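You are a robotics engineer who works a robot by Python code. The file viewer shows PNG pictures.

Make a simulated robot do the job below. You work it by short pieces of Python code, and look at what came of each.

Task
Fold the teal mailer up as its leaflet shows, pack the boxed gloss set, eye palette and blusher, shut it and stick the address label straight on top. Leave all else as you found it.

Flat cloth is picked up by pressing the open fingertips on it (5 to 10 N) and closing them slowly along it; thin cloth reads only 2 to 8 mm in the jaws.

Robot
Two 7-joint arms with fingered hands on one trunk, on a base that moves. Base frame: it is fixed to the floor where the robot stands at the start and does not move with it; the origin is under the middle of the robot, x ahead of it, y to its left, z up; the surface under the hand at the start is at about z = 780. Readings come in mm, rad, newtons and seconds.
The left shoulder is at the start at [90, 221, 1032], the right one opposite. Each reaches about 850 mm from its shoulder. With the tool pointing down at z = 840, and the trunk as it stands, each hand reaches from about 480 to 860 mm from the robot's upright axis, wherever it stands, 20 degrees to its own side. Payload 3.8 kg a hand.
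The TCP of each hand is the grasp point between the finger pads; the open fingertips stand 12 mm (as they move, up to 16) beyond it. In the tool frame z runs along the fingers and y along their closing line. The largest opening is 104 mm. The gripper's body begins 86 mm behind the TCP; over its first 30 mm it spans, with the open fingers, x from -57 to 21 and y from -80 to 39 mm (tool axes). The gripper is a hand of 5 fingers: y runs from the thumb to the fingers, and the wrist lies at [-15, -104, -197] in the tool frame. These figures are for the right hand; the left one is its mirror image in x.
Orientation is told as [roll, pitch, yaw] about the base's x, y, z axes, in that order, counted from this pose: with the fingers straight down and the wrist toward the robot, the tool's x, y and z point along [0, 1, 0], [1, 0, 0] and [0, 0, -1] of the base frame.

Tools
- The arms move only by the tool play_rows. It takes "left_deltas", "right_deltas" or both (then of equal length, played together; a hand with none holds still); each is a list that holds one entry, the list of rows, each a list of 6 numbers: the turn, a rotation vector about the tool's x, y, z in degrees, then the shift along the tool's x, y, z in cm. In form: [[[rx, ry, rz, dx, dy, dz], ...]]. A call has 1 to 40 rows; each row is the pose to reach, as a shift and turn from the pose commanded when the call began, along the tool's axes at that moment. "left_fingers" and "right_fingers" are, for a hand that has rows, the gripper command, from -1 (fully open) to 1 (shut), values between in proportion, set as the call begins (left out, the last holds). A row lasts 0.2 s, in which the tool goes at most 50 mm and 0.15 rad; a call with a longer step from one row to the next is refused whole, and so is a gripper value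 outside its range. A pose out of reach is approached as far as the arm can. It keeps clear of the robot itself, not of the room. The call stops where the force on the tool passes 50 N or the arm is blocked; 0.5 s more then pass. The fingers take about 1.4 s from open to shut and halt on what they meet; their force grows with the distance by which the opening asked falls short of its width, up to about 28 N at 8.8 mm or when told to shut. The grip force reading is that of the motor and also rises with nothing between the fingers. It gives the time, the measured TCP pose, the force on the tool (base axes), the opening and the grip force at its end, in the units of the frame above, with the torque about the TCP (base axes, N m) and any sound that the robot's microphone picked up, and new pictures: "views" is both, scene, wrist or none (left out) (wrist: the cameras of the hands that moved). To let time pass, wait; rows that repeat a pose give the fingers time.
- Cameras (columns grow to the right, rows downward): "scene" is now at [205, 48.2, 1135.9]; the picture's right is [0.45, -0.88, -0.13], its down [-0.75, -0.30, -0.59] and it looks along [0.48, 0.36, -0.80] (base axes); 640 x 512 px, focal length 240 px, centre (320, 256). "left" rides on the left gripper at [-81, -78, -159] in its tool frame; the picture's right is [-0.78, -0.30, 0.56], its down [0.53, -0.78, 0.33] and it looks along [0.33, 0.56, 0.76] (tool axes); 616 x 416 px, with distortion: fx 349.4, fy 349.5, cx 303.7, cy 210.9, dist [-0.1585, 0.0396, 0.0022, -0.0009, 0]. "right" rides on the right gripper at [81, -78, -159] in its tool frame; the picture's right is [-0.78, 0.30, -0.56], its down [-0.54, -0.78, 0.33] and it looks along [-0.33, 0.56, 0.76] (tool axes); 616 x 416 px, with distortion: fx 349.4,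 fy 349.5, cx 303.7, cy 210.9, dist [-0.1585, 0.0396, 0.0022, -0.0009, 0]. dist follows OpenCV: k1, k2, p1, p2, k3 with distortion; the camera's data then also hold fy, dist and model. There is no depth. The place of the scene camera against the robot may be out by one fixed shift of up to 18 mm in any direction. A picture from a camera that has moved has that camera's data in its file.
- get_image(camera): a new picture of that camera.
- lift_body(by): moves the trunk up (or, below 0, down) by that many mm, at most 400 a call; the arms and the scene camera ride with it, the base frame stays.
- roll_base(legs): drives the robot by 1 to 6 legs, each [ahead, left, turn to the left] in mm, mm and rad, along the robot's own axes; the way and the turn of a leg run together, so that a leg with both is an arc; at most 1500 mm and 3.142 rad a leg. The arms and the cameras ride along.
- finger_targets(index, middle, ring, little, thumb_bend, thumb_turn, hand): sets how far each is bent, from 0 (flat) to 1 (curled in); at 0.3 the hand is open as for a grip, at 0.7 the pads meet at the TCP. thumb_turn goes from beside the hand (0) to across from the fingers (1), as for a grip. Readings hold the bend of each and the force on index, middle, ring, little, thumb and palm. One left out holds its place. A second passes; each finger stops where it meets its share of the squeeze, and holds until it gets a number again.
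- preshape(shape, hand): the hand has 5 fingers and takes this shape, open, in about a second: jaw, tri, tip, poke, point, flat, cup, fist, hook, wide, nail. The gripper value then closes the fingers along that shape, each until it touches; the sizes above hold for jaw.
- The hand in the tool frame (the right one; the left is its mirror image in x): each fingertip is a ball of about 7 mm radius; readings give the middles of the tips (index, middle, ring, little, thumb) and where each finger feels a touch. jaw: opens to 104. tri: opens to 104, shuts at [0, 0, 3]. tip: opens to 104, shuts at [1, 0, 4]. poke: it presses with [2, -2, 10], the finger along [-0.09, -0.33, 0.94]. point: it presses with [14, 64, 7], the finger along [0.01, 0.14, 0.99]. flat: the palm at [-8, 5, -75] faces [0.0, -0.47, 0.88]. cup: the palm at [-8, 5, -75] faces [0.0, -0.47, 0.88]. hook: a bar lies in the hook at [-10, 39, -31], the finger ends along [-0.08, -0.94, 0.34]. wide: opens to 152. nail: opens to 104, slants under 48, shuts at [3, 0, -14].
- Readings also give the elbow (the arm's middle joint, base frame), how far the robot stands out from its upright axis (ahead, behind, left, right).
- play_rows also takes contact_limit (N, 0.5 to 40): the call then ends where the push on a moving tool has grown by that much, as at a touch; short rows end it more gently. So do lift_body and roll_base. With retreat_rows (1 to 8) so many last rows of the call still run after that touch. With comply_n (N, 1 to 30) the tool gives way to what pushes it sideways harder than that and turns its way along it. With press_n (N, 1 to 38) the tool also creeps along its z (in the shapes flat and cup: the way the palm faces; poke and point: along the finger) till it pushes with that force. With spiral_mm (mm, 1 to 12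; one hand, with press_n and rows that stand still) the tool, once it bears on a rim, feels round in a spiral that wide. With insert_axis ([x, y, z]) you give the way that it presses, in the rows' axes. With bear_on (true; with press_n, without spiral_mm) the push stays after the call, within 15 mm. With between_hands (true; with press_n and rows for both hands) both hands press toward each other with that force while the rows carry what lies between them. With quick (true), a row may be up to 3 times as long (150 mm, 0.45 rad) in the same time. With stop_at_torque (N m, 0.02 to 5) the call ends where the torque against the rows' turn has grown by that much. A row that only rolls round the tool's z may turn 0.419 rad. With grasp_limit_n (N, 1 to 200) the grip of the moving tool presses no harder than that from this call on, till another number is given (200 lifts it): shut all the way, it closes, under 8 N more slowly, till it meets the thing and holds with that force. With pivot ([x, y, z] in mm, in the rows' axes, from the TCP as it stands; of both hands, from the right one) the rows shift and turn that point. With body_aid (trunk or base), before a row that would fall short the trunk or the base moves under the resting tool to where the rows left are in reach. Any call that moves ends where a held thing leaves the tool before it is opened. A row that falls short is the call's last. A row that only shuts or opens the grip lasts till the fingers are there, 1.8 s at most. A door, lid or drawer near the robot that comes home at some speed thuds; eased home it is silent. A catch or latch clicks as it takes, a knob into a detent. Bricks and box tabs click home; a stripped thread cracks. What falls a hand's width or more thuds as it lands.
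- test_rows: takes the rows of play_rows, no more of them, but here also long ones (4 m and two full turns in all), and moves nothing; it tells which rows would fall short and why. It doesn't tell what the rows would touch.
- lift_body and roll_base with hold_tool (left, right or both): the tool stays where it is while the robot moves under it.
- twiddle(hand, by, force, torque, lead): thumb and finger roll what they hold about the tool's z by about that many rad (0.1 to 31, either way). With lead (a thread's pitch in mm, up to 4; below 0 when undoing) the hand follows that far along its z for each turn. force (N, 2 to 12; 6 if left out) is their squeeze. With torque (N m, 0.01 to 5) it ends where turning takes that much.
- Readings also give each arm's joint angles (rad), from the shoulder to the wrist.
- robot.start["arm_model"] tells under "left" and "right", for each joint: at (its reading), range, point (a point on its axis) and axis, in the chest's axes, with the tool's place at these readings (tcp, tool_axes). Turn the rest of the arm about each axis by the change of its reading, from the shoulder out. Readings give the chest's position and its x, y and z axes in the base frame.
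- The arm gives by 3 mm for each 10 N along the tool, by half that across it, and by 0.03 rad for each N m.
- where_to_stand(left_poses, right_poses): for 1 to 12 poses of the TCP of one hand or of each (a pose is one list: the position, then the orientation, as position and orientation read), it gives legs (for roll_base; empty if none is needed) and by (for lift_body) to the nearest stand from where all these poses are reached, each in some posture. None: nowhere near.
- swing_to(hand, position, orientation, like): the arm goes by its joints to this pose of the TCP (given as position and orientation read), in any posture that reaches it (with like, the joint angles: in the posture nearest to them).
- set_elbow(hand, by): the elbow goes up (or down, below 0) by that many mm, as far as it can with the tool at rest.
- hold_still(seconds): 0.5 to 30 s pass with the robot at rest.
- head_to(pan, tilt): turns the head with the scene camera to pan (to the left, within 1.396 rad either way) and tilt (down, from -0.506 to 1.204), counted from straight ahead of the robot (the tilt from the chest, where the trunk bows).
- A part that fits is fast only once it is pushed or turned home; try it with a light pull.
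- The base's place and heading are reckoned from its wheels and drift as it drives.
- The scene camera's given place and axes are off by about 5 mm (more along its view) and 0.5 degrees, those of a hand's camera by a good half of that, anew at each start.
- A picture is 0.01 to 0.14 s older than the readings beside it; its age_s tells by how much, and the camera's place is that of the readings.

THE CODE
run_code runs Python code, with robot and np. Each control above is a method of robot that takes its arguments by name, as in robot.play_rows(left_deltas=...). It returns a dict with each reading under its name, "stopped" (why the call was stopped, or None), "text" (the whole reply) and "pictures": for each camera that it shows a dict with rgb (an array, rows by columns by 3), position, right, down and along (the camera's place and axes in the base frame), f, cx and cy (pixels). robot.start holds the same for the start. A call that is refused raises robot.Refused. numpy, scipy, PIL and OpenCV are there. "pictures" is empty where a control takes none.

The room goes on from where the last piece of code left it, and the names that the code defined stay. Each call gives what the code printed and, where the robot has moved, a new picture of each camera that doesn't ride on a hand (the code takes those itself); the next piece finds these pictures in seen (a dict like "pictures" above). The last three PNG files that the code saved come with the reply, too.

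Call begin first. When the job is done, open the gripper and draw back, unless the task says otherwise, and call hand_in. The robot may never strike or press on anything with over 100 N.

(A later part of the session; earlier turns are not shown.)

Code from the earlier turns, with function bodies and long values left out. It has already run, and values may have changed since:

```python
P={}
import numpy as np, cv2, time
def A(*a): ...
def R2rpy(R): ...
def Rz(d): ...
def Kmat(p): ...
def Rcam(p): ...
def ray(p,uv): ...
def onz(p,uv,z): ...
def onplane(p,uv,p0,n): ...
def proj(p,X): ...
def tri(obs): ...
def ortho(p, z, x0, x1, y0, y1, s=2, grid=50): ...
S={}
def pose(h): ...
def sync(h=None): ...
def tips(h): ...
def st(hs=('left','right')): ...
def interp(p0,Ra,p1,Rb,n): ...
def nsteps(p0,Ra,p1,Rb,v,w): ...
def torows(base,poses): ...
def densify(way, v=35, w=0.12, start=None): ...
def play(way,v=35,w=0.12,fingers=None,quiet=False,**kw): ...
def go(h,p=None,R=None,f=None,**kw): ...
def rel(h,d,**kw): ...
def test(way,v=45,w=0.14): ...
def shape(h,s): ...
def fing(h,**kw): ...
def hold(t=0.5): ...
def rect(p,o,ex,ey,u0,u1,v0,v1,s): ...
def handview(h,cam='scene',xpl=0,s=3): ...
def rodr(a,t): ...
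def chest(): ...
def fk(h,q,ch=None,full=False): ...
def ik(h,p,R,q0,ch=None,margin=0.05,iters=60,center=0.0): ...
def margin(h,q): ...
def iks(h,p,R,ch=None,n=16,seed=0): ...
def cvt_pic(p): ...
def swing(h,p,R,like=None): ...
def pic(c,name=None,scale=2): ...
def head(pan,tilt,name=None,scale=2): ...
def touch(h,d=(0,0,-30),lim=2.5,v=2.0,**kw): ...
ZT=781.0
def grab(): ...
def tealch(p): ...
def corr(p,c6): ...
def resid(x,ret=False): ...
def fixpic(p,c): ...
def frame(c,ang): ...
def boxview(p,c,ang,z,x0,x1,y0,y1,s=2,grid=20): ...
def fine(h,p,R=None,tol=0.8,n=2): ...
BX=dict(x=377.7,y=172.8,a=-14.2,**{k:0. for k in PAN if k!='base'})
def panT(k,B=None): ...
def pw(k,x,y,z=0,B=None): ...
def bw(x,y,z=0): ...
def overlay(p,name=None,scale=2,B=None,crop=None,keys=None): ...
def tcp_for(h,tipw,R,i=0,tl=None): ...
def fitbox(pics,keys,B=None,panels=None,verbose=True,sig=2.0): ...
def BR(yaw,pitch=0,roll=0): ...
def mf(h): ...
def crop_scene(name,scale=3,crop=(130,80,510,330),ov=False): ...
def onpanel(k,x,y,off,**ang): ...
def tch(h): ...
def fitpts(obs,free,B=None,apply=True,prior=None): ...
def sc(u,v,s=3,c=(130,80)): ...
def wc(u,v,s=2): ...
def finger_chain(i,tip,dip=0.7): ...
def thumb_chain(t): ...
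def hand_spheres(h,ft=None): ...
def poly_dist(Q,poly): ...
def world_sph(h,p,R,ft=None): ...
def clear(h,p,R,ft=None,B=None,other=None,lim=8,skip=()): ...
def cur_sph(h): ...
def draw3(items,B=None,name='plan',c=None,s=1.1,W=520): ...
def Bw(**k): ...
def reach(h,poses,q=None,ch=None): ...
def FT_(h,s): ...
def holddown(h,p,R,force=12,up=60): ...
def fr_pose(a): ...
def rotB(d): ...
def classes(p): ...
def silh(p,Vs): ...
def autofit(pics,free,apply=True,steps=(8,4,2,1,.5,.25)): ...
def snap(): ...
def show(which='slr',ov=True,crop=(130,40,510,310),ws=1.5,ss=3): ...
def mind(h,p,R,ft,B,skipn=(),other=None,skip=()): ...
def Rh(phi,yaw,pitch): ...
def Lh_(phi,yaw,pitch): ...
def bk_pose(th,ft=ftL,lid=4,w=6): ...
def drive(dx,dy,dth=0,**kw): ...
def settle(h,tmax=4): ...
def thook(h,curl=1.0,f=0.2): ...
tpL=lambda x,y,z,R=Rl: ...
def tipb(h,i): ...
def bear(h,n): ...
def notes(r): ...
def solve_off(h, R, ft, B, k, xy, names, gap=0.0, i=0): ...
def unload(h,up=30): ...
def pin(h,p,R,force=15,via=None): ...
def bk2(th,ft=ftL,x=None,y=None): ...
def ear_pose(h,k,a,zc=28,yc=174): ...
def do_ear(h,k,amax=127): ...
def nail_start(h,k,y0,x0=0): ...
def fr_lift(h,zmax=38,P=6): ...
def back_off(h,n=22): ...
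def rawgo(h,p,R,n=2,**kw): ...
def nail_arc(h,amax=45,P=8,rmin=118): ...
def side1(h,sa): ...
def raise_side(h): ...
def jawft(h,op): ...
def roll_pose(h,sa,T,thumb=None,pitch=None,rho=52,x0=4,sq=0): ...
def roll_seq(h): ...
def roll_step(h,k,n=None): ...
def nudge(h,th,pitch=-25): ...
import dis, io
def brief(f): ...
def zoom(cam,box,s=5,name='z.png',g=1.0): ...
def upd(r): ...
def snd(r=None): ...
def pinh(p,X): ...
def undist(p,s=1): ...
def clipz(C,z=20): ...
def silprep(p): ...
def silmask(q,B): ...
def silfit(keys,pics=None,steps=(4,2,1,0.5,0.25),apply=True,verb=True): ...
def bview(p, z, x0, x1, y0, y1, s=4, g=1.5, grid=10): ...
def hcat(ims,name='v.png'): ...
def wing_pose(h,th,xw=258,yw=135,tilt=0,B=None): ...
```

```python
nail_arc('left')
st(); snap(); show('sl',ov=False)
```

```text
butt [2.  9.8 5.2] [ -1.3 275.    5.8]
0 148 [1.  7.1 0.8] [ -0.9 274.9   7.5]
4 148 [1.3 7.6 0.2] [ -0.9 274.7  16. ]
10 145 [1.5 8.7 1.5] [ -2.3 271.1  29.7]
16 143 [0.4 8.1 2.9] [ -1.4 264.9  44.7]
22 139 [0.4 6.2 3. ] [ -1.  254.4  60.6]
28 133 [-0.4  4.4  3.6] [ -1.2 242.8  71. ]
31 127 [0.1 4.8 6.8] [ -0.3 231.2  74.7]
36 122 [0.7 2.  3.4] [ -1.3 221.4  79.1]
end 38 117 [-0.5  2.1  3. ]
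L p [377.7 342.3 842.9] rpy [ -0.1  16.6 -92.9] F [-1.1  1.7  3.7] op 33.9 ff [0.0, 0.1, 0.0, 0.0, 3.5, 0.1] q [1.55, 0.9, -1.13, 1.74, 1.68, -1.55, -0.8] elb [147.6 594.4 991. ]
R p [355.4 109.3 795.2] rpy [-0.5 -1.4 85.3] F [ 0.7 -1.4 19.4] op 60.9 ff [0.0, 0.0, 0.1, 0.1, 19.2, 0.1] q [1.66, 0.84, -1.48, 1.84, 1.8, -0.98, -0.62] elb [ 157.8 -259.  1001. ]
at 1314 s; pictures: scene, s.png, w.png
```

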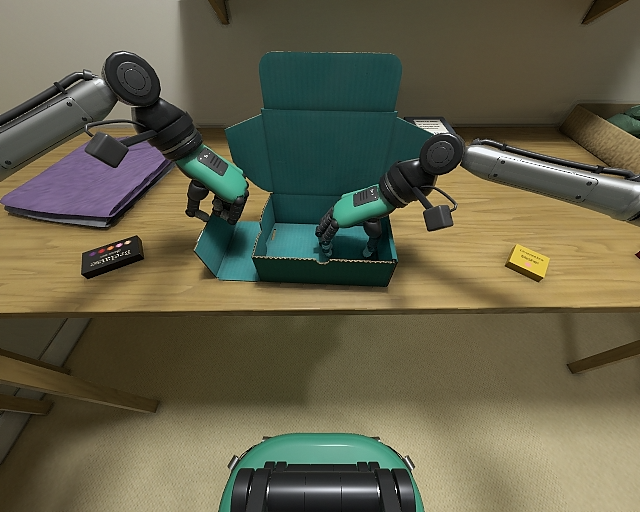

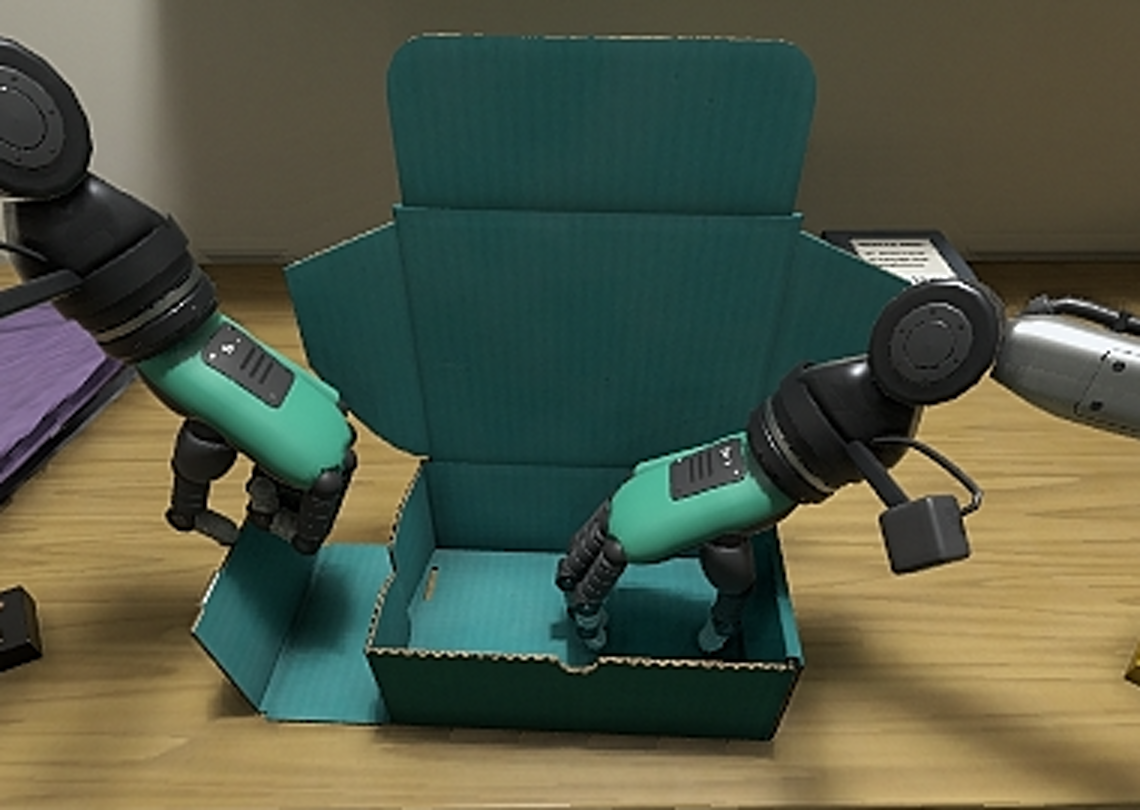

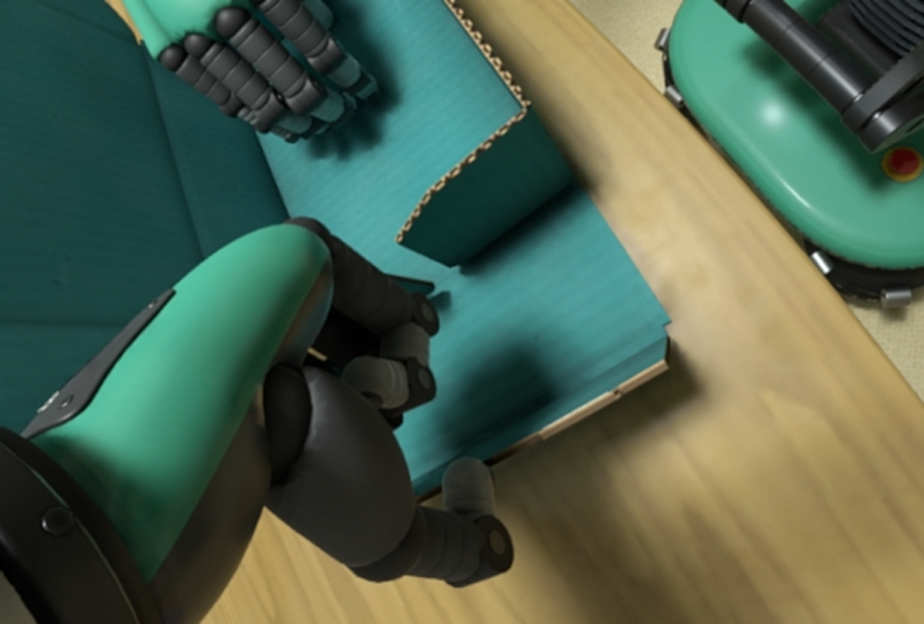

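```python
Rb=Rz(BX['a'])
rel('left',Rb@A(0,3,6),v=3)
print(mf('left'))
rel('left',Rb@A(0,12,8),v=5)
print(mf('left'))
rel('left',Rb@A(0,45,40),v=20)
go('left',bw(0,300,150),BR(-90,0),v=30)
BX.update(sL=1,tL=18,iL=18)
snap(); silfit(['sL','tL','iL'],[P['s'],P['wl']],steps=(4,2,1))
st(); show('sl',ov=True)
for sa in (0,10,30,55,70,90):
    p,R,B=side1('left',sa); print(sa,p.round(0),{k:B[k] for k in('sL','tL','iL')})
print(FT_('left','flat2'))
dis.dis(side1)
```

```text
[-0.3  0.3 -0.2]
[-0.5 -0.2  0.3]
silfit {'sL': -1, 'tL': 30, 'iL': 18} gain 2478
L p [383.  453.6 933.2] rpy [ -0.1  -0.1 -92.9] F [ 0.5 -0.1  0.5] op 33.5 ff [0.0, 0.0, 0.0, 0.0, 0.0, 0.0] q [1.59, 1.1, -0.95, 1.49, 2.04, -1.71, -1.13] elb [ 105.9  631.3 1017.7]
R p [355.2 109.1 794.7] rpy [-0.3 -1.3 85.4] F [ 0.1 -1.5 18.7] op 59.6 ff [0.0, 0.0, 0.0, 0.0, 18.6, 0.0] q [1.66, 0.84, -1.49, 1.84, 1.8, -0.98, -0.62] elb [ 156.8 -257.1  998.1]
0 [365. 477. 765.] {'sL': 0, 'tL': 33, 'iL': 21}
10 [365. 468. 776.] {'sL': 10, 'tL': 33, 'iL': 21}
30 [364. 453. 799.] {'sL': 30, 'tL': 33, 'iL': 21}
55 [362. 420. 803.] {'sL': 55, 'tL': 33, 'iL': 21}
70 [361. 408. 816.] {'sL': 70, 'tL': 33, 'iL': 21}
90 [360. 387. 827.] {'sL': 90, 'tL': 33, 'iL': 21}
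[[ -11.    95.5  -24.5]
 [  11.   106.   -20. ]
 [  32.5   98.   -24. ]
 [  54.    76.   -36. ]
 [-107.   -45.5  -89. ]]
  6           RESUME                   0

  7           LOAD_FAST                0 (h)
              LOAD_CONST               1 ('left')
              COMPARE_OP              88 (bool(==))
              POP_JUMP_IF_FALSE        2 (to L1)
              LOAD_CONST               2 (1)
              JUMP_FORWARD             1 (to L2)
      L1:     LOAD_CONST               3 (-1)
      L2:     STORE_FAST_LOAD_FAST    32 (s, h)
              LOAD_CONST               1 ('left')
              COMPARE_OP              88 (bool(==))
              POP_JUMP_IF_FALSE        2 (to L3)
              LOAD_CONST               4 ('L')
              JUMP_FORWARD             1 (to L4)
      L3:     LOAD_CONST               5 ('R')
      L4:     STORE_FAST               3 (n)
              LOAD_GLOBAL              1 (FT_ + NULL)
              LOAD_FAST                0 (h)
              LOAD_CONST               6 ('flat2')
              CALL                     2
              STORE_FAST               4 (ft)

  8           LOAD_GLOBAL              3 (Bw + NULL)
              LOAD_CONST              24 (())
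              BUILD_MAP                0
              LOAD_CONST               7 ('s')
              LOAD_FAST                3 (n)
              BINARY_OP                0 (+)
              LOAD_FAST                1 (sa)
              LOAD_CONST               8 ('t')
              LOAD_FAST                3 (n)
              BINARY_OP                0 (+)
              LOAD_GLOBAL              4 (BX)
              LOAD_CONST               8 ('t')
              LOAD_FAST                3 (n)
              BINARY_OP                0 (+)
              BINARY_SUBSCR
              LOAD_CONST               9 (3)
              BINARY_OP                0 (+)
              LOAD_CONST              10 ('i')
              LOAD_FAST                3 (n)
              BINARY_OP                0 (+)
              LOAD_GLOBAL              4 (BX)
              LOAD_CONST              10 ('i')
              LOAD_FAST                3 (n)
              BINARY_OP                0 (+)
              BINARY_SUBSCR
              LOAD_CONST               9 (3)
              BINARY_OP                0 (+)
              BUILD_MAP                3
              DICT_MERGE               1
              CALL_FUNCTION_EX         1
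              STORE_FAST               5 (B)
              LOAD_GLOBAL              7 (BR + NULL)
              LOAD_FAST                2 (s)
              UNARY_NEGATIVE
              LOAD_CONST              11 (90)
              BINARY_OP                5 (*)
              LOAD_GLOBAL              8 (np)
              LOAD_ATTR               11 (interp + NULL|self)
              LOAD_FAST                1 (sa)
              BUILD_LIST               0
              LOAD_CONST              12 ((0, 40, 90))
              LIST_EXTEND              1
              BUILD_LIST               0
              LOAD_CONST              13 ((-10, -5, 0))
              LIST_EXTEND              1
              CALL                     3
              CALL                     2
              STORE_FAST               6 (R)

  9           LOAD_FAST                1 (sa)
              LOAD_CONST              14 (35)
              COMPARE_OP              18 (bool(<))
              POP_JUMP_IF_FALSE       47 (to L5)
              LOAD_GLOBAL             13 (pw + NULL)
              LOAD_CONST              10 ('i')
              LOAD_FAST                3 (n)
              BINARY_OP                0 (+)
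              LOAD_CONST              15 (-8)
              LOAD_FAST                2 (s)
              LOAD_GLOBAL              8 (np)
              LOAD_ATTR               11 (interp + NULL|self)
              LOAD_FAST                1 (sa)
              BUILD_LIST               0
              LOAD_CONST              16 ((0, 10, 30))
              LIST_EXTEND              1
              BUILD_LIST               0
              LOAD_CONST              17 ((226, 216, 203))
              LIST_EXTEND              1
              CALL                     3
              BINARY_OP                5 (*)
              LOAD_CONST              18 (-10.5)
              LOAD_FAST                5 (B)
              CALL                     5
              STORE_FAST               7 (tip)
              JUMP_FORWARD            46 (to L6)

 10   L5:     LOAD_GLOBAL             13 (pw + NULL)
              LOAD_CONST               7 ('s')
              LOAD_FAST                3 (n)
              BINARY_OP                0 (+)
              LOAD_CONST              15 (-8)
              LOAD_FAST                2 (s)
              LOAD_GLOBAL              8 (np)
              LOAD_ATTR               11 (interp + NULL|self)
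              LOAD_FAST                1 (sa)
              LOAD_CONST              14 (35)
              LOAD_CONST              19 (55)
              BUILD_LIST               2
              LOAD_CONST              20 (190)
              LOAD_CONST              21 (180)
              BUILD_LIST               2
              CALL                     3
              BINARY_OP                5 (*)
              LOAD_CONST              22 (-11)
              LOAD_FAST                5 (B)
              CALL                     5
              STORE_FAST               7 (tip)

 11   L6:     LOAD_GLOBAL             15 (tcp_for + NULL)
              LOAD_FAST_LOAD_FAST      7 (h, tip)
              LOAD_FAST_LOAD_FAST    100 (R, ft)
              LOAD_CONST               2 (1)
              BINARY_SUBSCR
              LOAD_CONST              23 (('tl',))
              CALL_KW                  4
              LOAD_FAST_LOAD_FAST    101 (R, B)
              BUILD_TUPLE              3
              RETURN_VALUE
at 1320 s; pictures: scene, s.png, w.png
```

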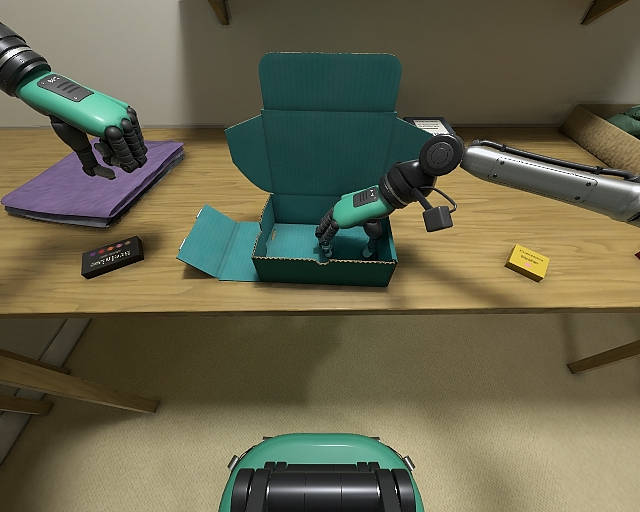

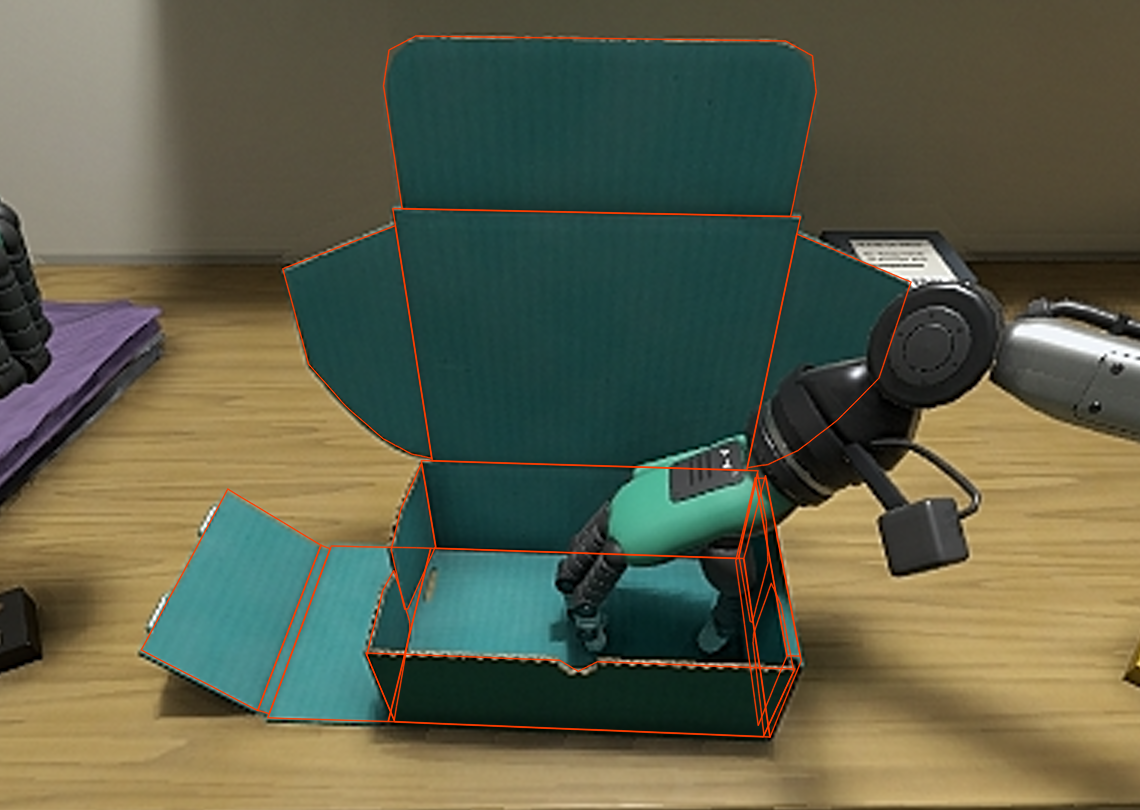

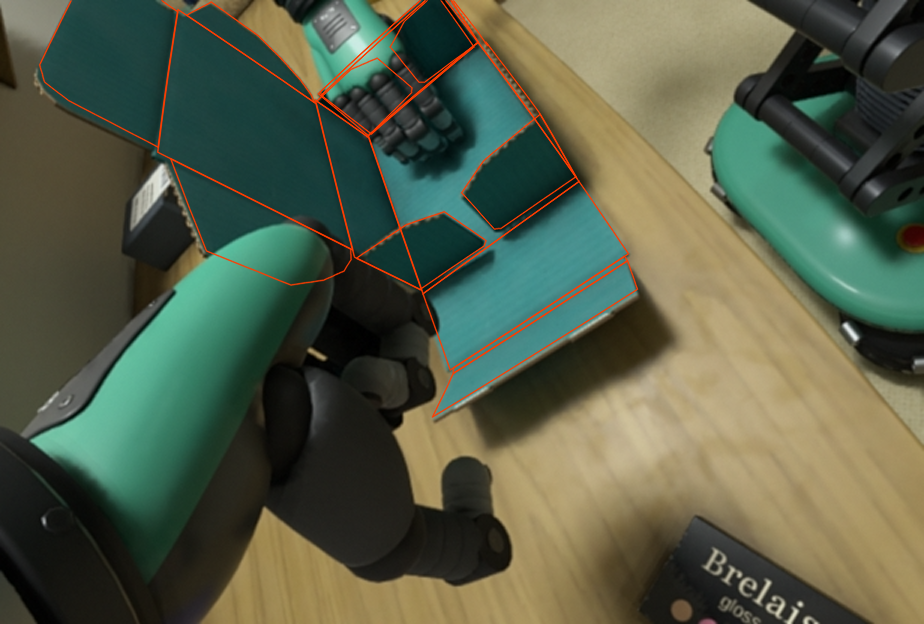

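```python
BX.update(sL=0,tL=26,iL=22)
shape('left','flat'); settle('left'); fing('left',thumb_bend=0,thumb_turn=0); settle('left')
ft=np.array(S['left_fingertips']); print(ft.round(0))
def sideP(sa,T,k,y,off=-10.5,pitch=None,x=-8):
    B=Bw(sL=sa,tL=T*0.52,iL=T*0.48)
    R=BR(-90,np.interp(sa,(0,40,90),(-10,-5,0)) if pitch is None else pitch)
    return tcp_for('left',pw(k,x,y,off,B),R,tl=ft[1]),R,B
for sa,T,y in ((0,48,219),(10,58,216),(25,62,213),(40,62,213),(55,62,213),(70,62,213),(90,62,213)):
    p,R,B=sideP(sa,T,'iL',y); print(sa,p.round(0),clear('left',p,R,ft=ft,B=B,lim=14))
p,R,B=sideP(0,48,'iL',219)
C,r,n=world_sph('left',p+Rb@A(0,55,6),R,ft)
# clearance over the gloss set
m=(np.hypot(C[:,0]-345,C[:,1]-560)<75); print('over gloss: lowest',(C[m,2]-r[m]).min()-ZT if m.any() else None)
```

```text
[[ -12.   96.  -24.]
 [  10.  106.  -20.]
 [  33.   98.  -24.]
 [  54.   73.  -32.]
 [-107.  -46.  -89.]]
0 [366. 474. 756.] mid3/iL:1 ring3/iL:6 mid3/table:6 mid2/iL:7 ring2/iL:7 idx3/iL:8 idx3/table:8 ring3/table:9 idx2/iL:10
10 [365. 468. 777.] mid3/iL:1 ring3/iL:8 idx3/iL:10 mid3/tL:12 mid2/iL:12
25 [365. 457. 802.] mid3/iL:1 mid3/tL:9 ring3/iL:10 idx3/iL:12
40 [364. 442. 825.] mid3/iL:1 mid3/tL:9 ring3/iL:10 idx3/iL:12
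55 [363. 422. 843.] mid3/iL:1 mid3/tL:9 ring3/iL:10 idx3/iL:12
70 [361. 399. 855.] mid3/iL:1 mid3/tL:9 ring3/iL:10 idx3/iL:11 ring3/tL:13 idx3/tL:14
90 [360. 366. 861.] mid3/iL:1 ring3/iL:8 idx3/iL:9 mid3/tL:9 idx3/tL:10 ring3/tL:11
over gloss: lowest 42.010992585536655
at 1324 s; pictures: scene
```

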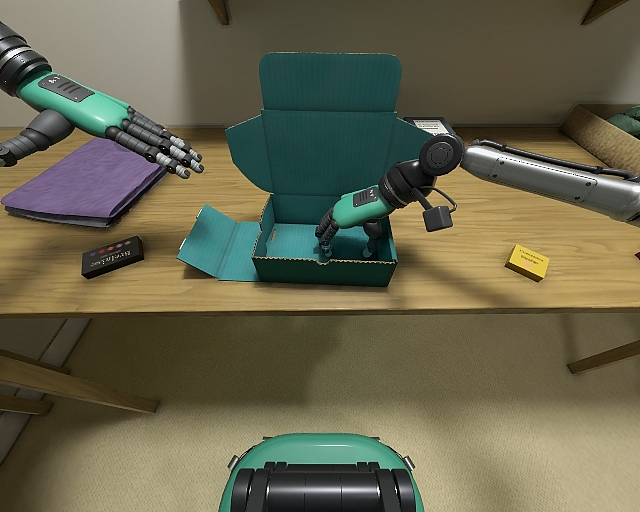

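```python
p,R,B=sideP(0,48,'iL',219)
play({'left':[(p+Rb@A(0,66,110),R),(p+Rb@A(0,64,14),R),(p+Rb@A(0,14,3),R)]},v=25)
fine('left',p+Rb@A(0,6,1),R)
print(tipb('left',1),mf('left'),S['left_finger forces'])
go('left',p,R,v=3)
print(tipb('left',1),mf('left'),S['left_finger forces'])
for seg in (((3,54,218),(6,57,217),(10,58,216)),((15,60,215),(20,61,214),(25,62,213)),((32,62,213),(40,62,213)),((47,62,213),(55,62,213))):
    play({'left':[sideP(sa,T,'iL',y)[:2] for sa,T,y in seg]},v=3,w=0.05)
    print(seg[-1],tipb('left',1),mf('left'),S['left_finger forces'],mf('right'))
    if np.linalg.norm(mf('left'))>8: break
BX.update(sL=seg[-1][0],tL=32,iL=30)
snap(); silfit(['sL','tL','iL'],[P['s'],P['wl'],P['wr']],steps=(4,2,1))
show('slr',ov=True)
```

```text
[-10.4 223.9  12. ] [0.4 0.  0.1] [0.1, 0.1, 0.1, 0.1, 0.1, 0.0]
[ -8.4 219.7   8.2] [-0.2 -0.4  0. ] [0.0, 0.0, 0.0, 0.0, 0.0, 0.0]
(10, 58, 216) [ -7.4 213.2  28.6] [-0.   0.8 -0.8] [0.0, 0.7, 0.0, 0.0, 0.1, 0.0] [ 0.4 -1.6 19.1]
(25, 62, 213) [ -8.5 202.6  49. ] [ 0.5  2.3 -0.5] [0.0, 2.4, 0.0, 0.0, 0.1, 0.0] [ 0.7 -2.1 19.1]
(40, 62, 213) [ -8.3 188.6  69.8] [0.1 2.6 0.4] [0.1, 2.4, 0.0, 0.1, 0.0, 0.0] [-0.2 -2.9 19.8]
(55, 62, 213) [ -6.7 162.1  83.4] [0.  1.8 0.8] [0.0, 1.7, 0.0, 0.0, 0.0, 0.0] [-0.2 -2.6 19.9]
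silfit {'sL': 55, 'tL': 34, 'iL': 30} gain 618
at 1345 s; pictures: scene, s.png, w.png
```

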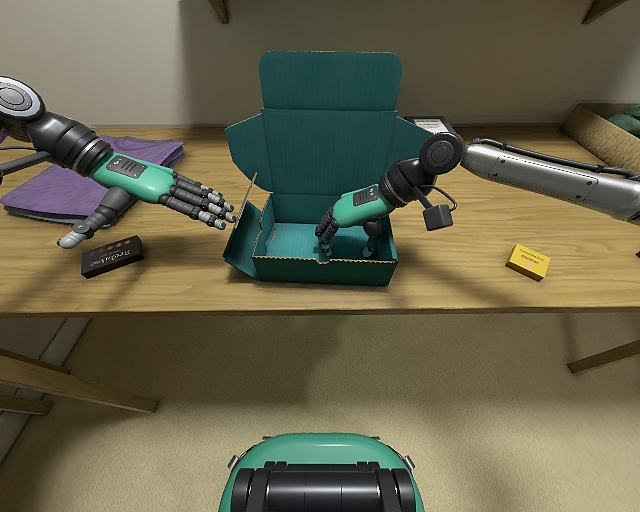

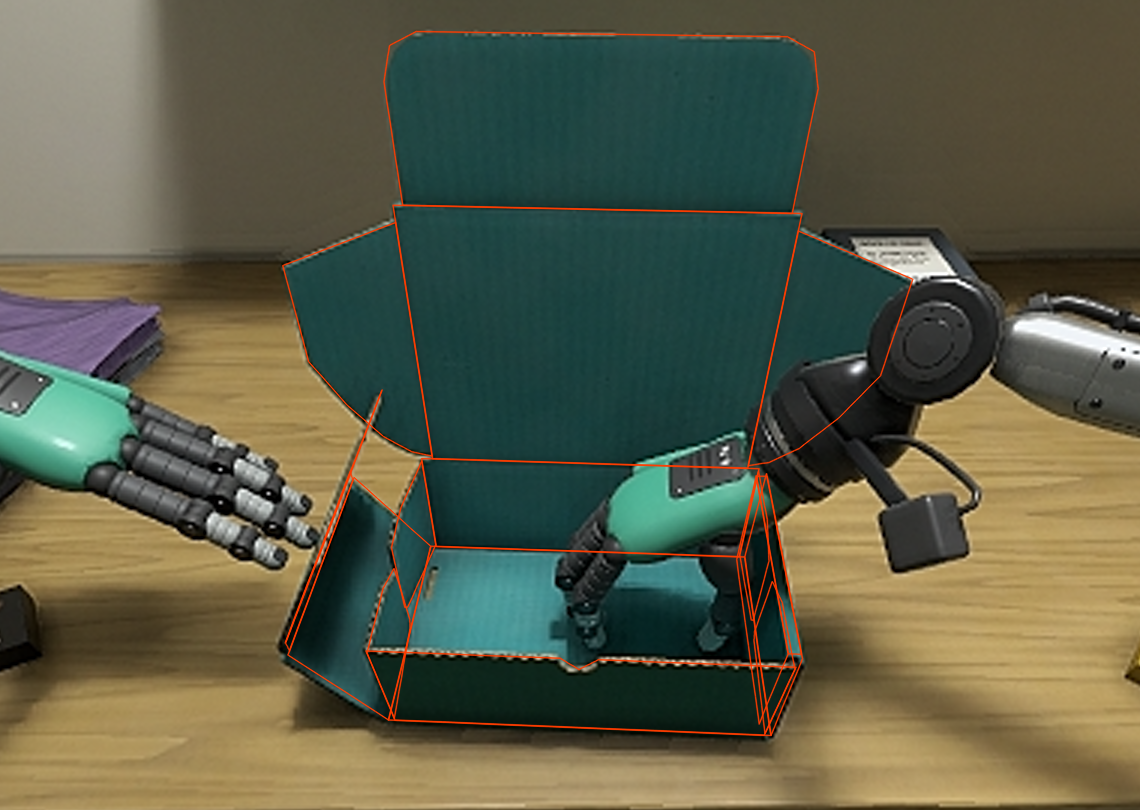

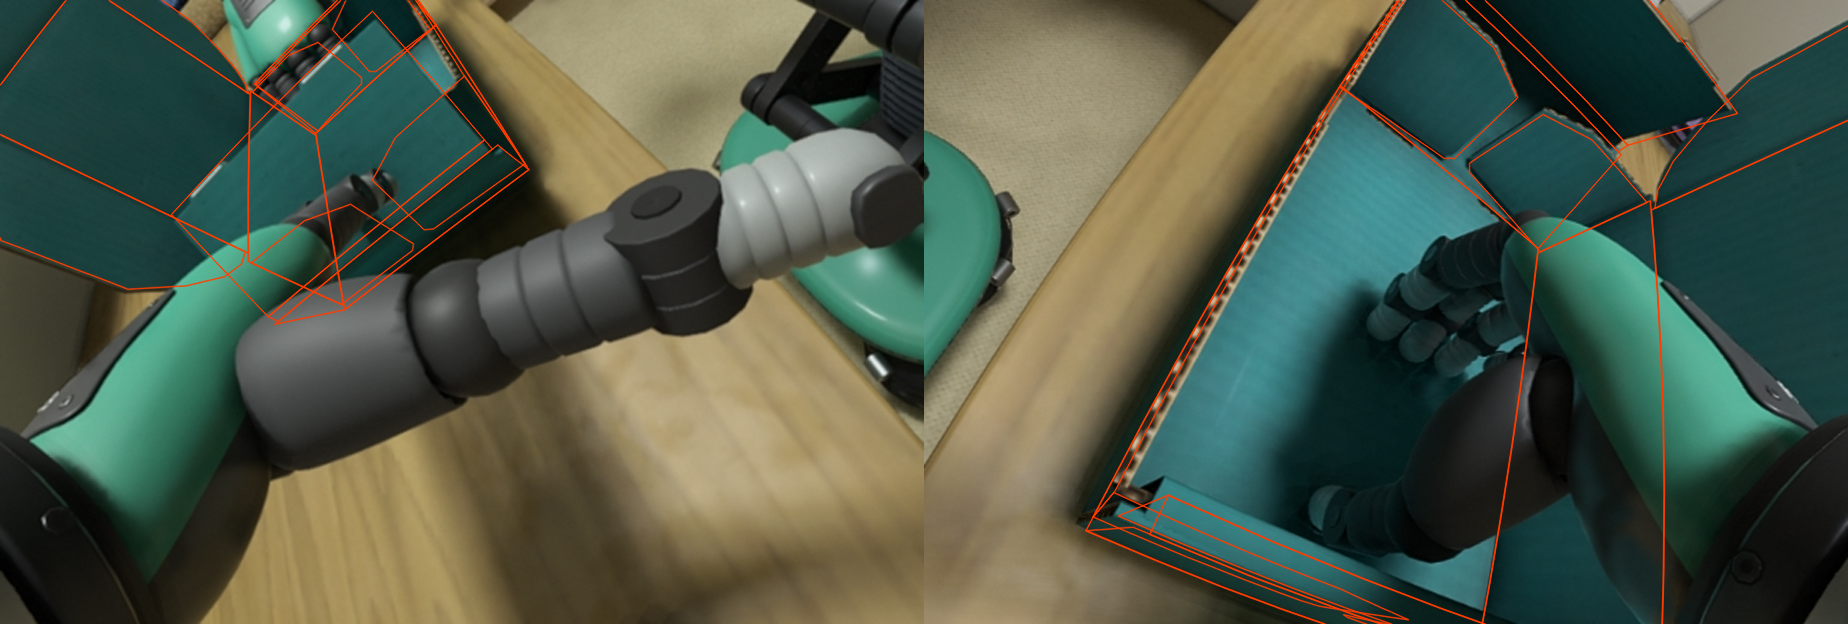

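```python
for seg in (((62,63,213),(70,64,213)),((76,64,213),(82,64,213)),((86,64,213),(90,64,213))):
    play({'left':[sideP(sa,T,'iL',y)[:2] for sa,T,y in seg]},v=3,w=0.05)
    print(seg[-1],tipb('left',1),mf('left'),S['left_finger forces'],mf('right'))
    if np.linalg.norm(mf('left'))>8: break
BX.update(sL=seg[-1][0],tL=34,iL=32,feL=90,beL=90)
snap(); silfit(['sL','tL','iL'],[P['s'],P['wl'],P['wr']],steps=(4,2,1))
show('slr',ov=True)
```

```text
(70, 64, 213) [ -6.8 138.6  93.4] [-0.   1.2  0.6] [0.0, 1.2, 0.0, 0.0, 0.0, 0.1] [-0.  -2.9 19.8]
(82, 64, 213) [ -7.7 116.8  95.3] [0.4 1.  1.1] [0.0, 1.1, 0.1, 0.0, 0.0, 0.0] [-0.7 -2.  19.7]
(90, 64, 213) [ -7.3 106.2  95.4] [-0.2  0.7  0.7] [0.1, 1.0, 0.0, 0.0, 0.0, 0.0] [-0.6 -1.9 20.2]
silfit {'sL': 87, 'tL': 28, 'iL': 32} gain 1996
at 1355 s; pictures: scene, s.png, w.png
```

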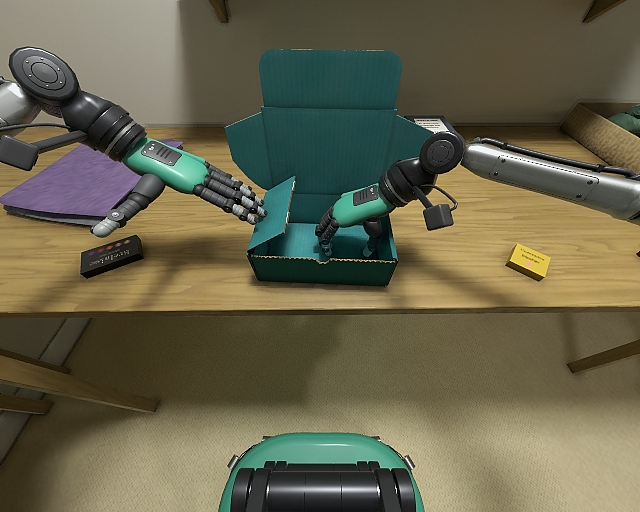

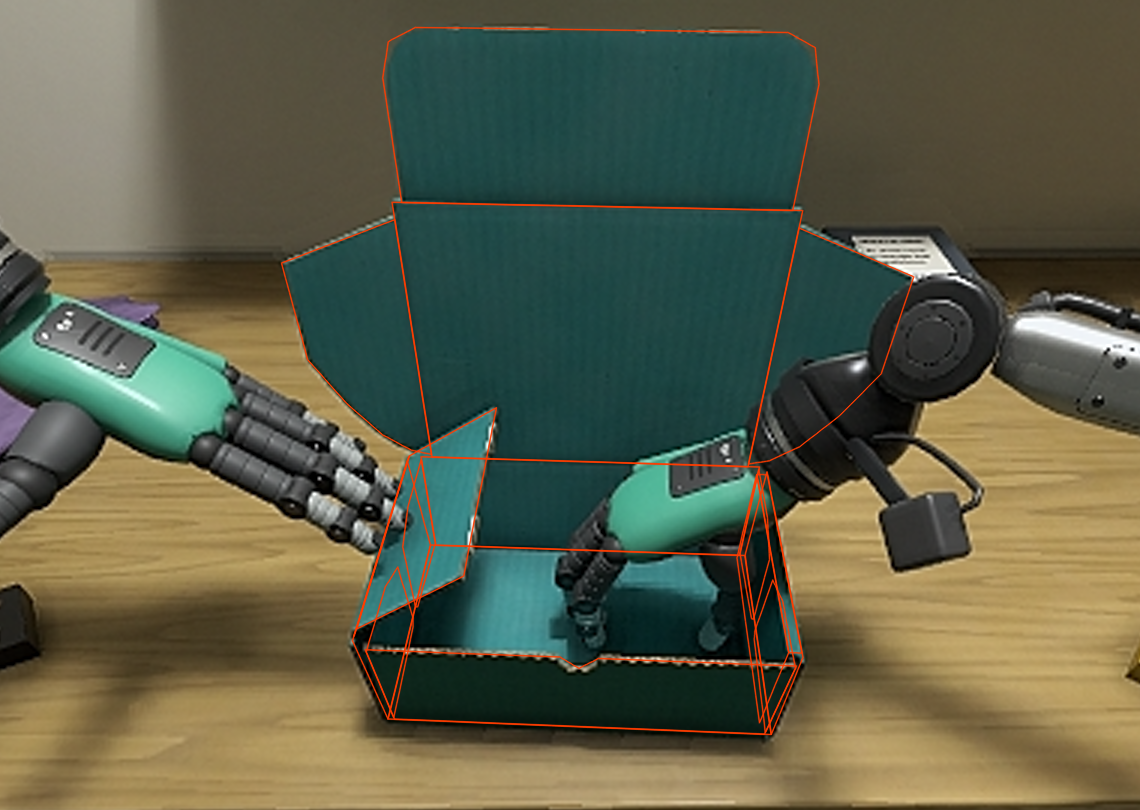

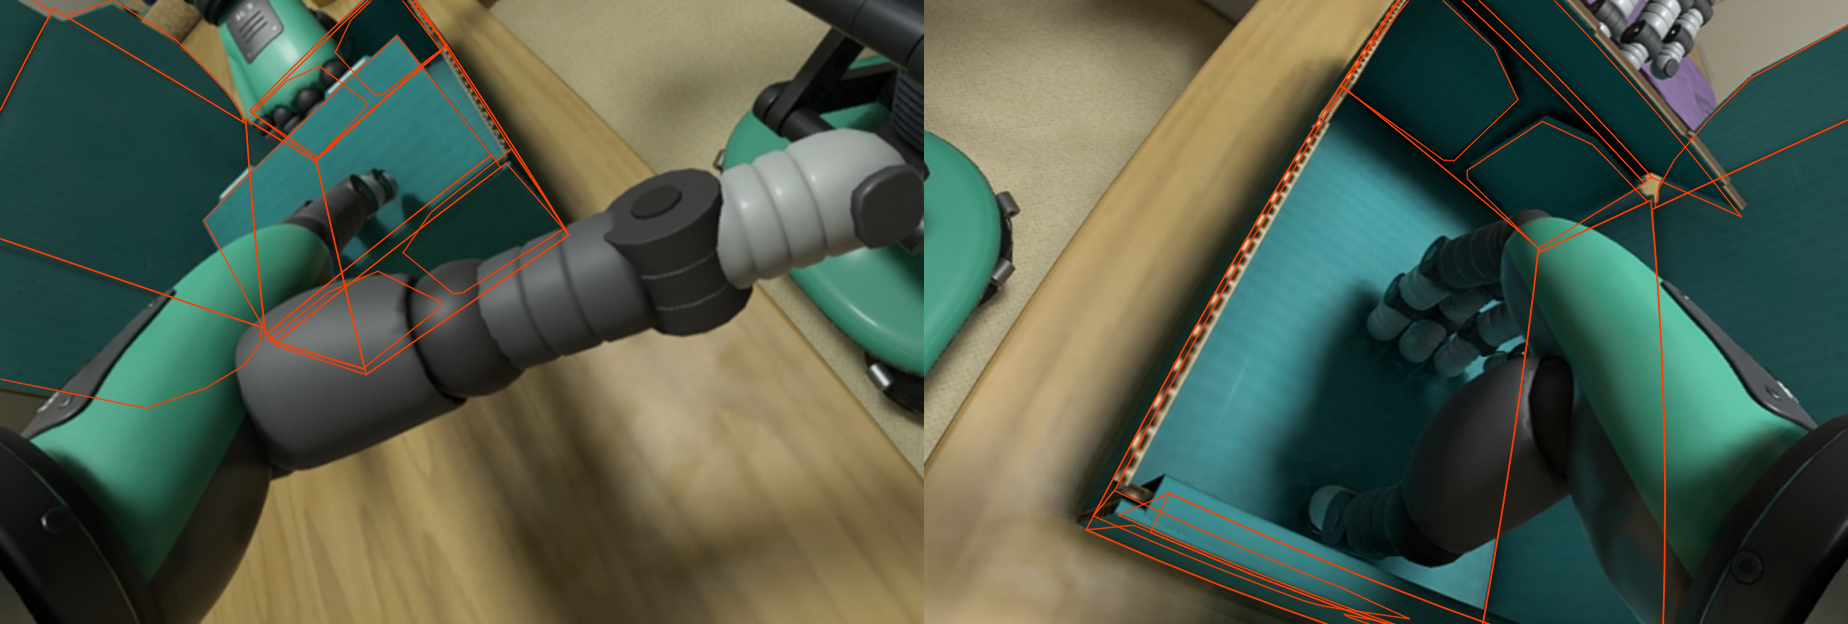

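```python
rel('left',Rb@A(0,-5,-1),v=2); print(mf('left'),S['left_finger forces'])
play({'left':[sideP(sa,60,'iL',213,off=o)[:2] for sa,o in ((85,-11),(77,-12),(69,-14),(62,-19))]},v=5,w=0.05)
print(mf('left'),S['left_finger forces'])
rel('left',Rb@A(0,30,25),v=15)
rel('left',Rb@A(0,0,70),v=25)
shape('left','jaw'); settle('left')
BX.update(sL=65,tL=26,iL=24)
snap(); silfit(['sL','tL','iL'],[P['s'],P['wl'],P['wr']],steps=(4,2,1))
show('slr',ov=True)
oth=cur_sph('right')
for k in roll_seq('left'):
    p,R,op,B,ft=roll_pose('left',**k)
    print(k,p.round(0),np.degrees(R2rpy(R)).round(0),round(op),clear('left',p,R,ft=ft,B=B,other=oth,lim=10))
```

```text
[-0.   1.1  0.8] [0.0, 1.1, 0.0, 0.0, 0.0, 0.0]
[-0.1 -0.2 -0.1] [0.0, 0.1, 0.0, 0.1, 0.0, 0.0]
silfit {'sL': 65, 'tL': 26, 'iL': 24} gain 0
{'sa': 57, 'T': 46, 'pitch': -28} [371. 364. 883.] [  0. -28. -93.] 104 mid3/iL:1 idx3/iL:1 ring3/iL:3 mid2/iL:8
{'sa': 75, 'T': 56, 'pitch': -26} [368. 316. 887.] [  0. -26. -93.] 104 mid3/iL:1 idx3/iL:1 ring3/iL:4
{'sa': 89, 'T': 64, 'pitch': -24} [366. 281. 877.] [  0. -24. -93.] 104 mid3/iL:1 idx3/iL:1 ring3/iL:5
{'sa': 90, 'T': 72, 'pitch': -22} [366. 276. 872.] [  0. -22. -93.] 104 mid3/iL:1 idx3/iL:1 ring3/iL:5
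{'sa': 90, 'T': 88, 'pitch': -20} [366. 270. 859.] [  0. -20. -93.] 104 mid3/iL:1 idx3/iL:1 ring3/iL:5
{'sa': 90, 'T': 100, 'thumb': (138, 58)} [365. 253. 857.] [  0. -16. -93.] 69 mid3/iL:1 idx3/iL:1 ring3/iL:4
{'sa': 90, 'T': 112, 'thumb': (129, 55)} [365. 248. 849.] [  0. -11. -93.] 58 mid3/iL:1 idx3/iL:1 th3/sL:3 ring3/iL:4 th2/sL:5 th2/tL:6 th3/tL:7 th3/feL:7 mid2/other:mid1:34
{'sa': 90, 'T': 124, 'thumb': (127, 51)} [365. 248. 842.] [  0.  -6. -93.] 52 mid3/iL:1 idx3/iL:1 th3/sL:1 th2/sL:2 ring3/iL:4 th2/tL:4 th3/feL:5 th3/tL:6 th2/feL:8
{'sa': 90, 'T': 136, 'thumb': (126.5, 46)} [365. 250. 834.] [  0.  -1. -93.] 46 th3/sL:0 mid3/iL:1 idx3/iL:1 th2/sL:1 th2/tL:3 ring3/iL:4 th3/feL:4 th2/feL:6 th3/tL:8
{'sa': 90, 'T': 147, 'thumb': (126.5, 42)} [365. 253. 828.] [  0.   4. -93.] 39 th3/sL:0 mid3/iL:1 th2/sL:1 idx3/iL:1 th2/tL:3 ring3/iL:3 th3/feL:4 th2/feL:5 th1/tL:6
{'sa': 90, 'T': 157, 'thumb': (126.5, 37)} [365. 256. 822.] [ -0.   6. -93.] 32 th3/sL:0 mid3/iL:1 idx3/iL:1 th2/sL:1 ring3/iL:3 th1/sL:3 th1/tL:4 th2/tL:4 th3/feL:4
{'sa': 90, 'T': 166, 'thumb': (126.5, 33), 'rho': 51} [365. 260. 818.] [  0.   7. -93.] 25 th3/sL:0 mid3/iL:1 idx3/iL:1 th2/sL:2 ring3/iL:2 th1/sL:3 th1/tL:4 th3/feL:4 th2/feL:6
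{'sa': 90, 'T': 173, 'thumb': (126.5, 32), 'rho': 50} [365. 263. 817.] [  0.   8. -93.] 19 th3/sL:0 mid3/iL:1 idx3/iL:1 ring3/iL:2 th2/sL:2 th1/sL:4 th3/feL:4 th1/tL:4 th2/feL:6
{'sa': 90, 'T': 180, 'thumb': (126.5, 31), 'rho': 50} [366. 266. 816.] [  0.  11. -93.] 13 th3/sL:0 mid3/iL:1 idx3/iL:1 ring3/iL:2 th2/sL:2 th1/sL:3 th1/tL:4 th3/feL:4 lit3/iL:6
at 1365 s; pictures: scene, s.png, w.png
```

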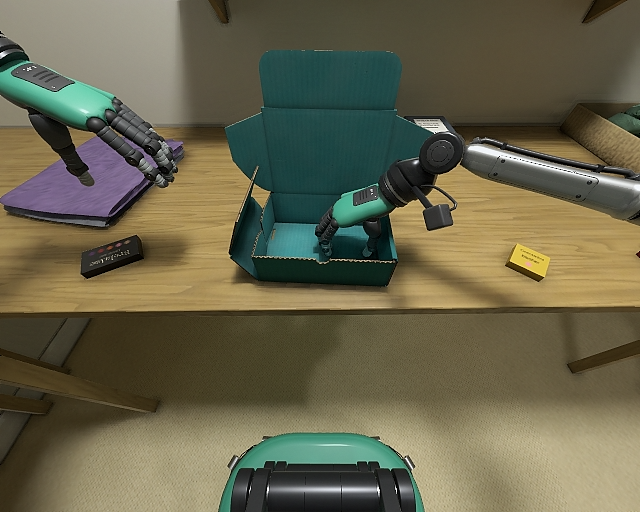

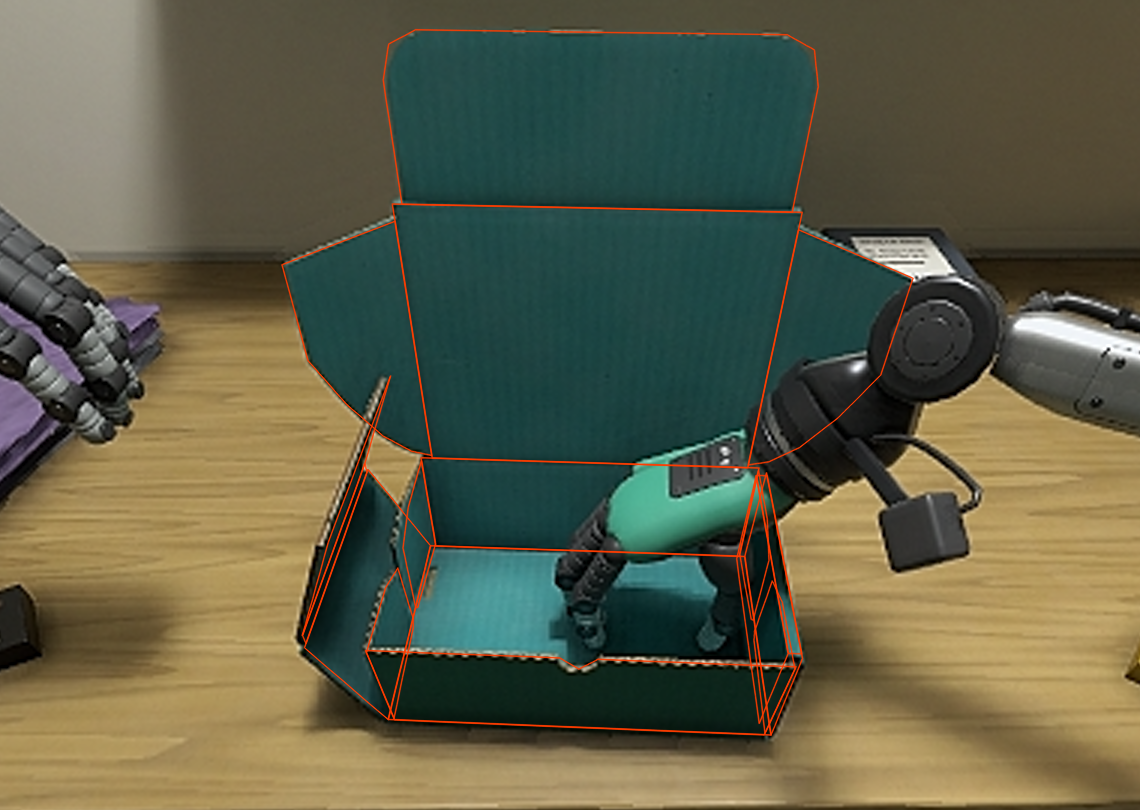

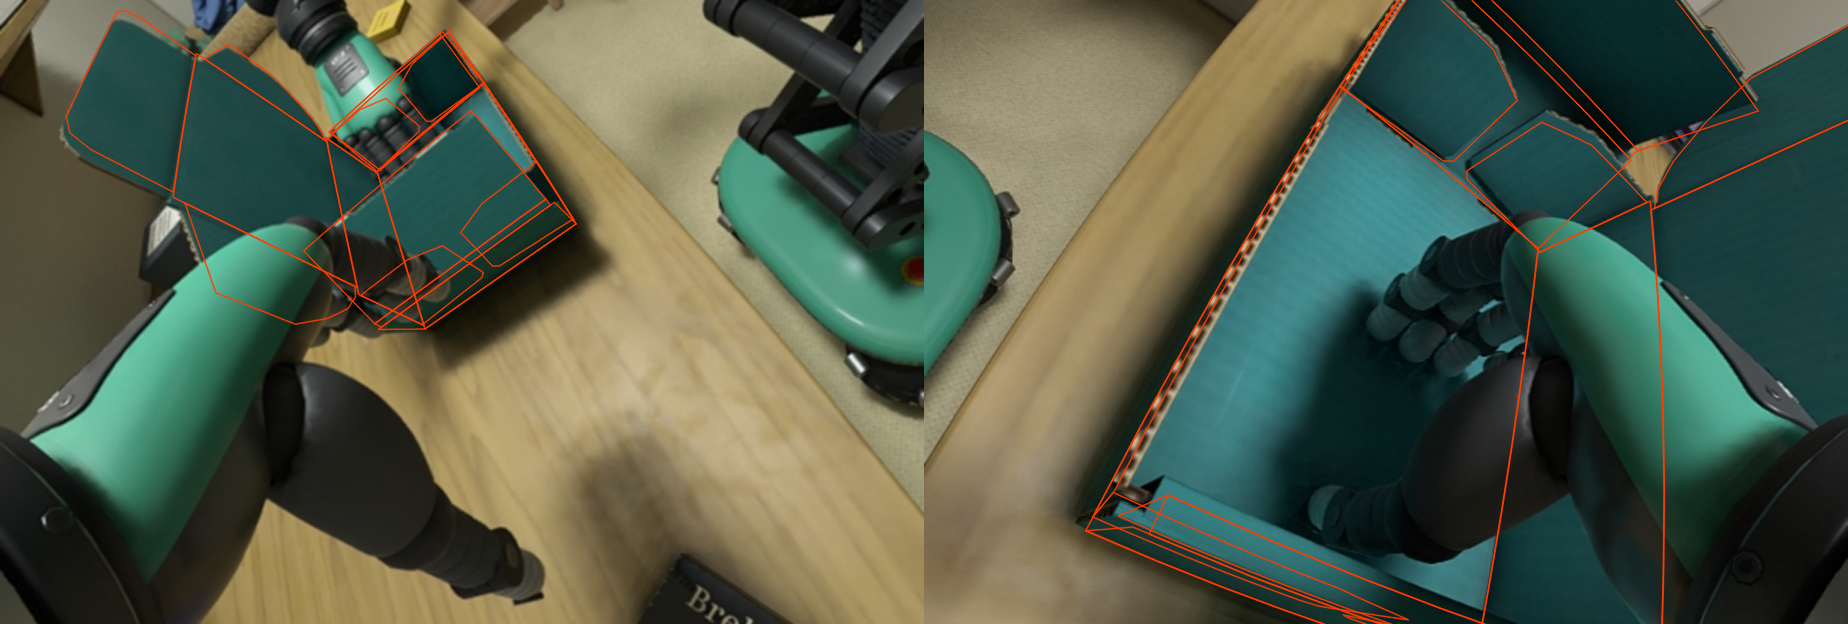

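```python
seq=roll_seq('left')
go('left',f=-1); settle('left')
p,R,op,B,ft=roll_pose('left',**seq[0])
play({'left':[(p+Rb@A(0,25,12),R),(p,R)]},v=20); fine('left',p,R)
print(S['left_finger forces'],mf('left'))
for k in seq[1:8]:
    roll_step('left',k)
    if np.linalg.norm(mf('left'))>5 or max(S['left_finger forces'])>6: print('halt'); break
BX.update(sL=90,tL=min(90,k['T']*0.55),iL=k['T']-min(90,k['T']*0.55))
snap(); show('slr',ov=False)
```

```text
[0.1, 0.0, 0.0, 0.1, 0.1, 0.0] [0.  0.2 0.3]
75 56 op 104/96 [ 0.1  0.1 -0.1] [0.1, 0.3, 0.1, 0.0, 0.1, 0.0] other [ 0.2 -2.1 20.5] 
89 64 op 104/96 [0.1 0.6 0.3] [0.0, 0.7, 0.1, 0.1, 0.0, 0.0] other [-0.1 -2.  20.6] 
90 72 op 104/96 [0.6 0.5 0.7] [0.0, 0.7, 0.1, 0.0, 0.0, 0.1] other [ 0.  -1.7 20. ] 
90 88 op 104/95 [0.2 0.8 1.3] [0.0, 1.1, 0.0, 0.0, 0.0, 0.0] other [-0.2 -1.4 19.9] 
90 100 op 69/66 [-0.6 -0.9  1.1] [0.1, 1.5, 0.1, 0.0, 0.0, 0.1] other [-0.  -1.9 19.3] 
90 112 op 58/59 [-0.1 -0.3  1.1] [0.1, 1.4, 0.0, 0.1, 0.0, 0.0] other [-0.1 -1.6 20. ] 
90 124 op 52/51 [ 0.4 -0.5  1.7] [0.2, 1.0, 0.0, 0.0, 0.0, 0.0] other [-0.4 -1.7 20.9]
at 1391 s; pictures: scene, s.png, w.png
```

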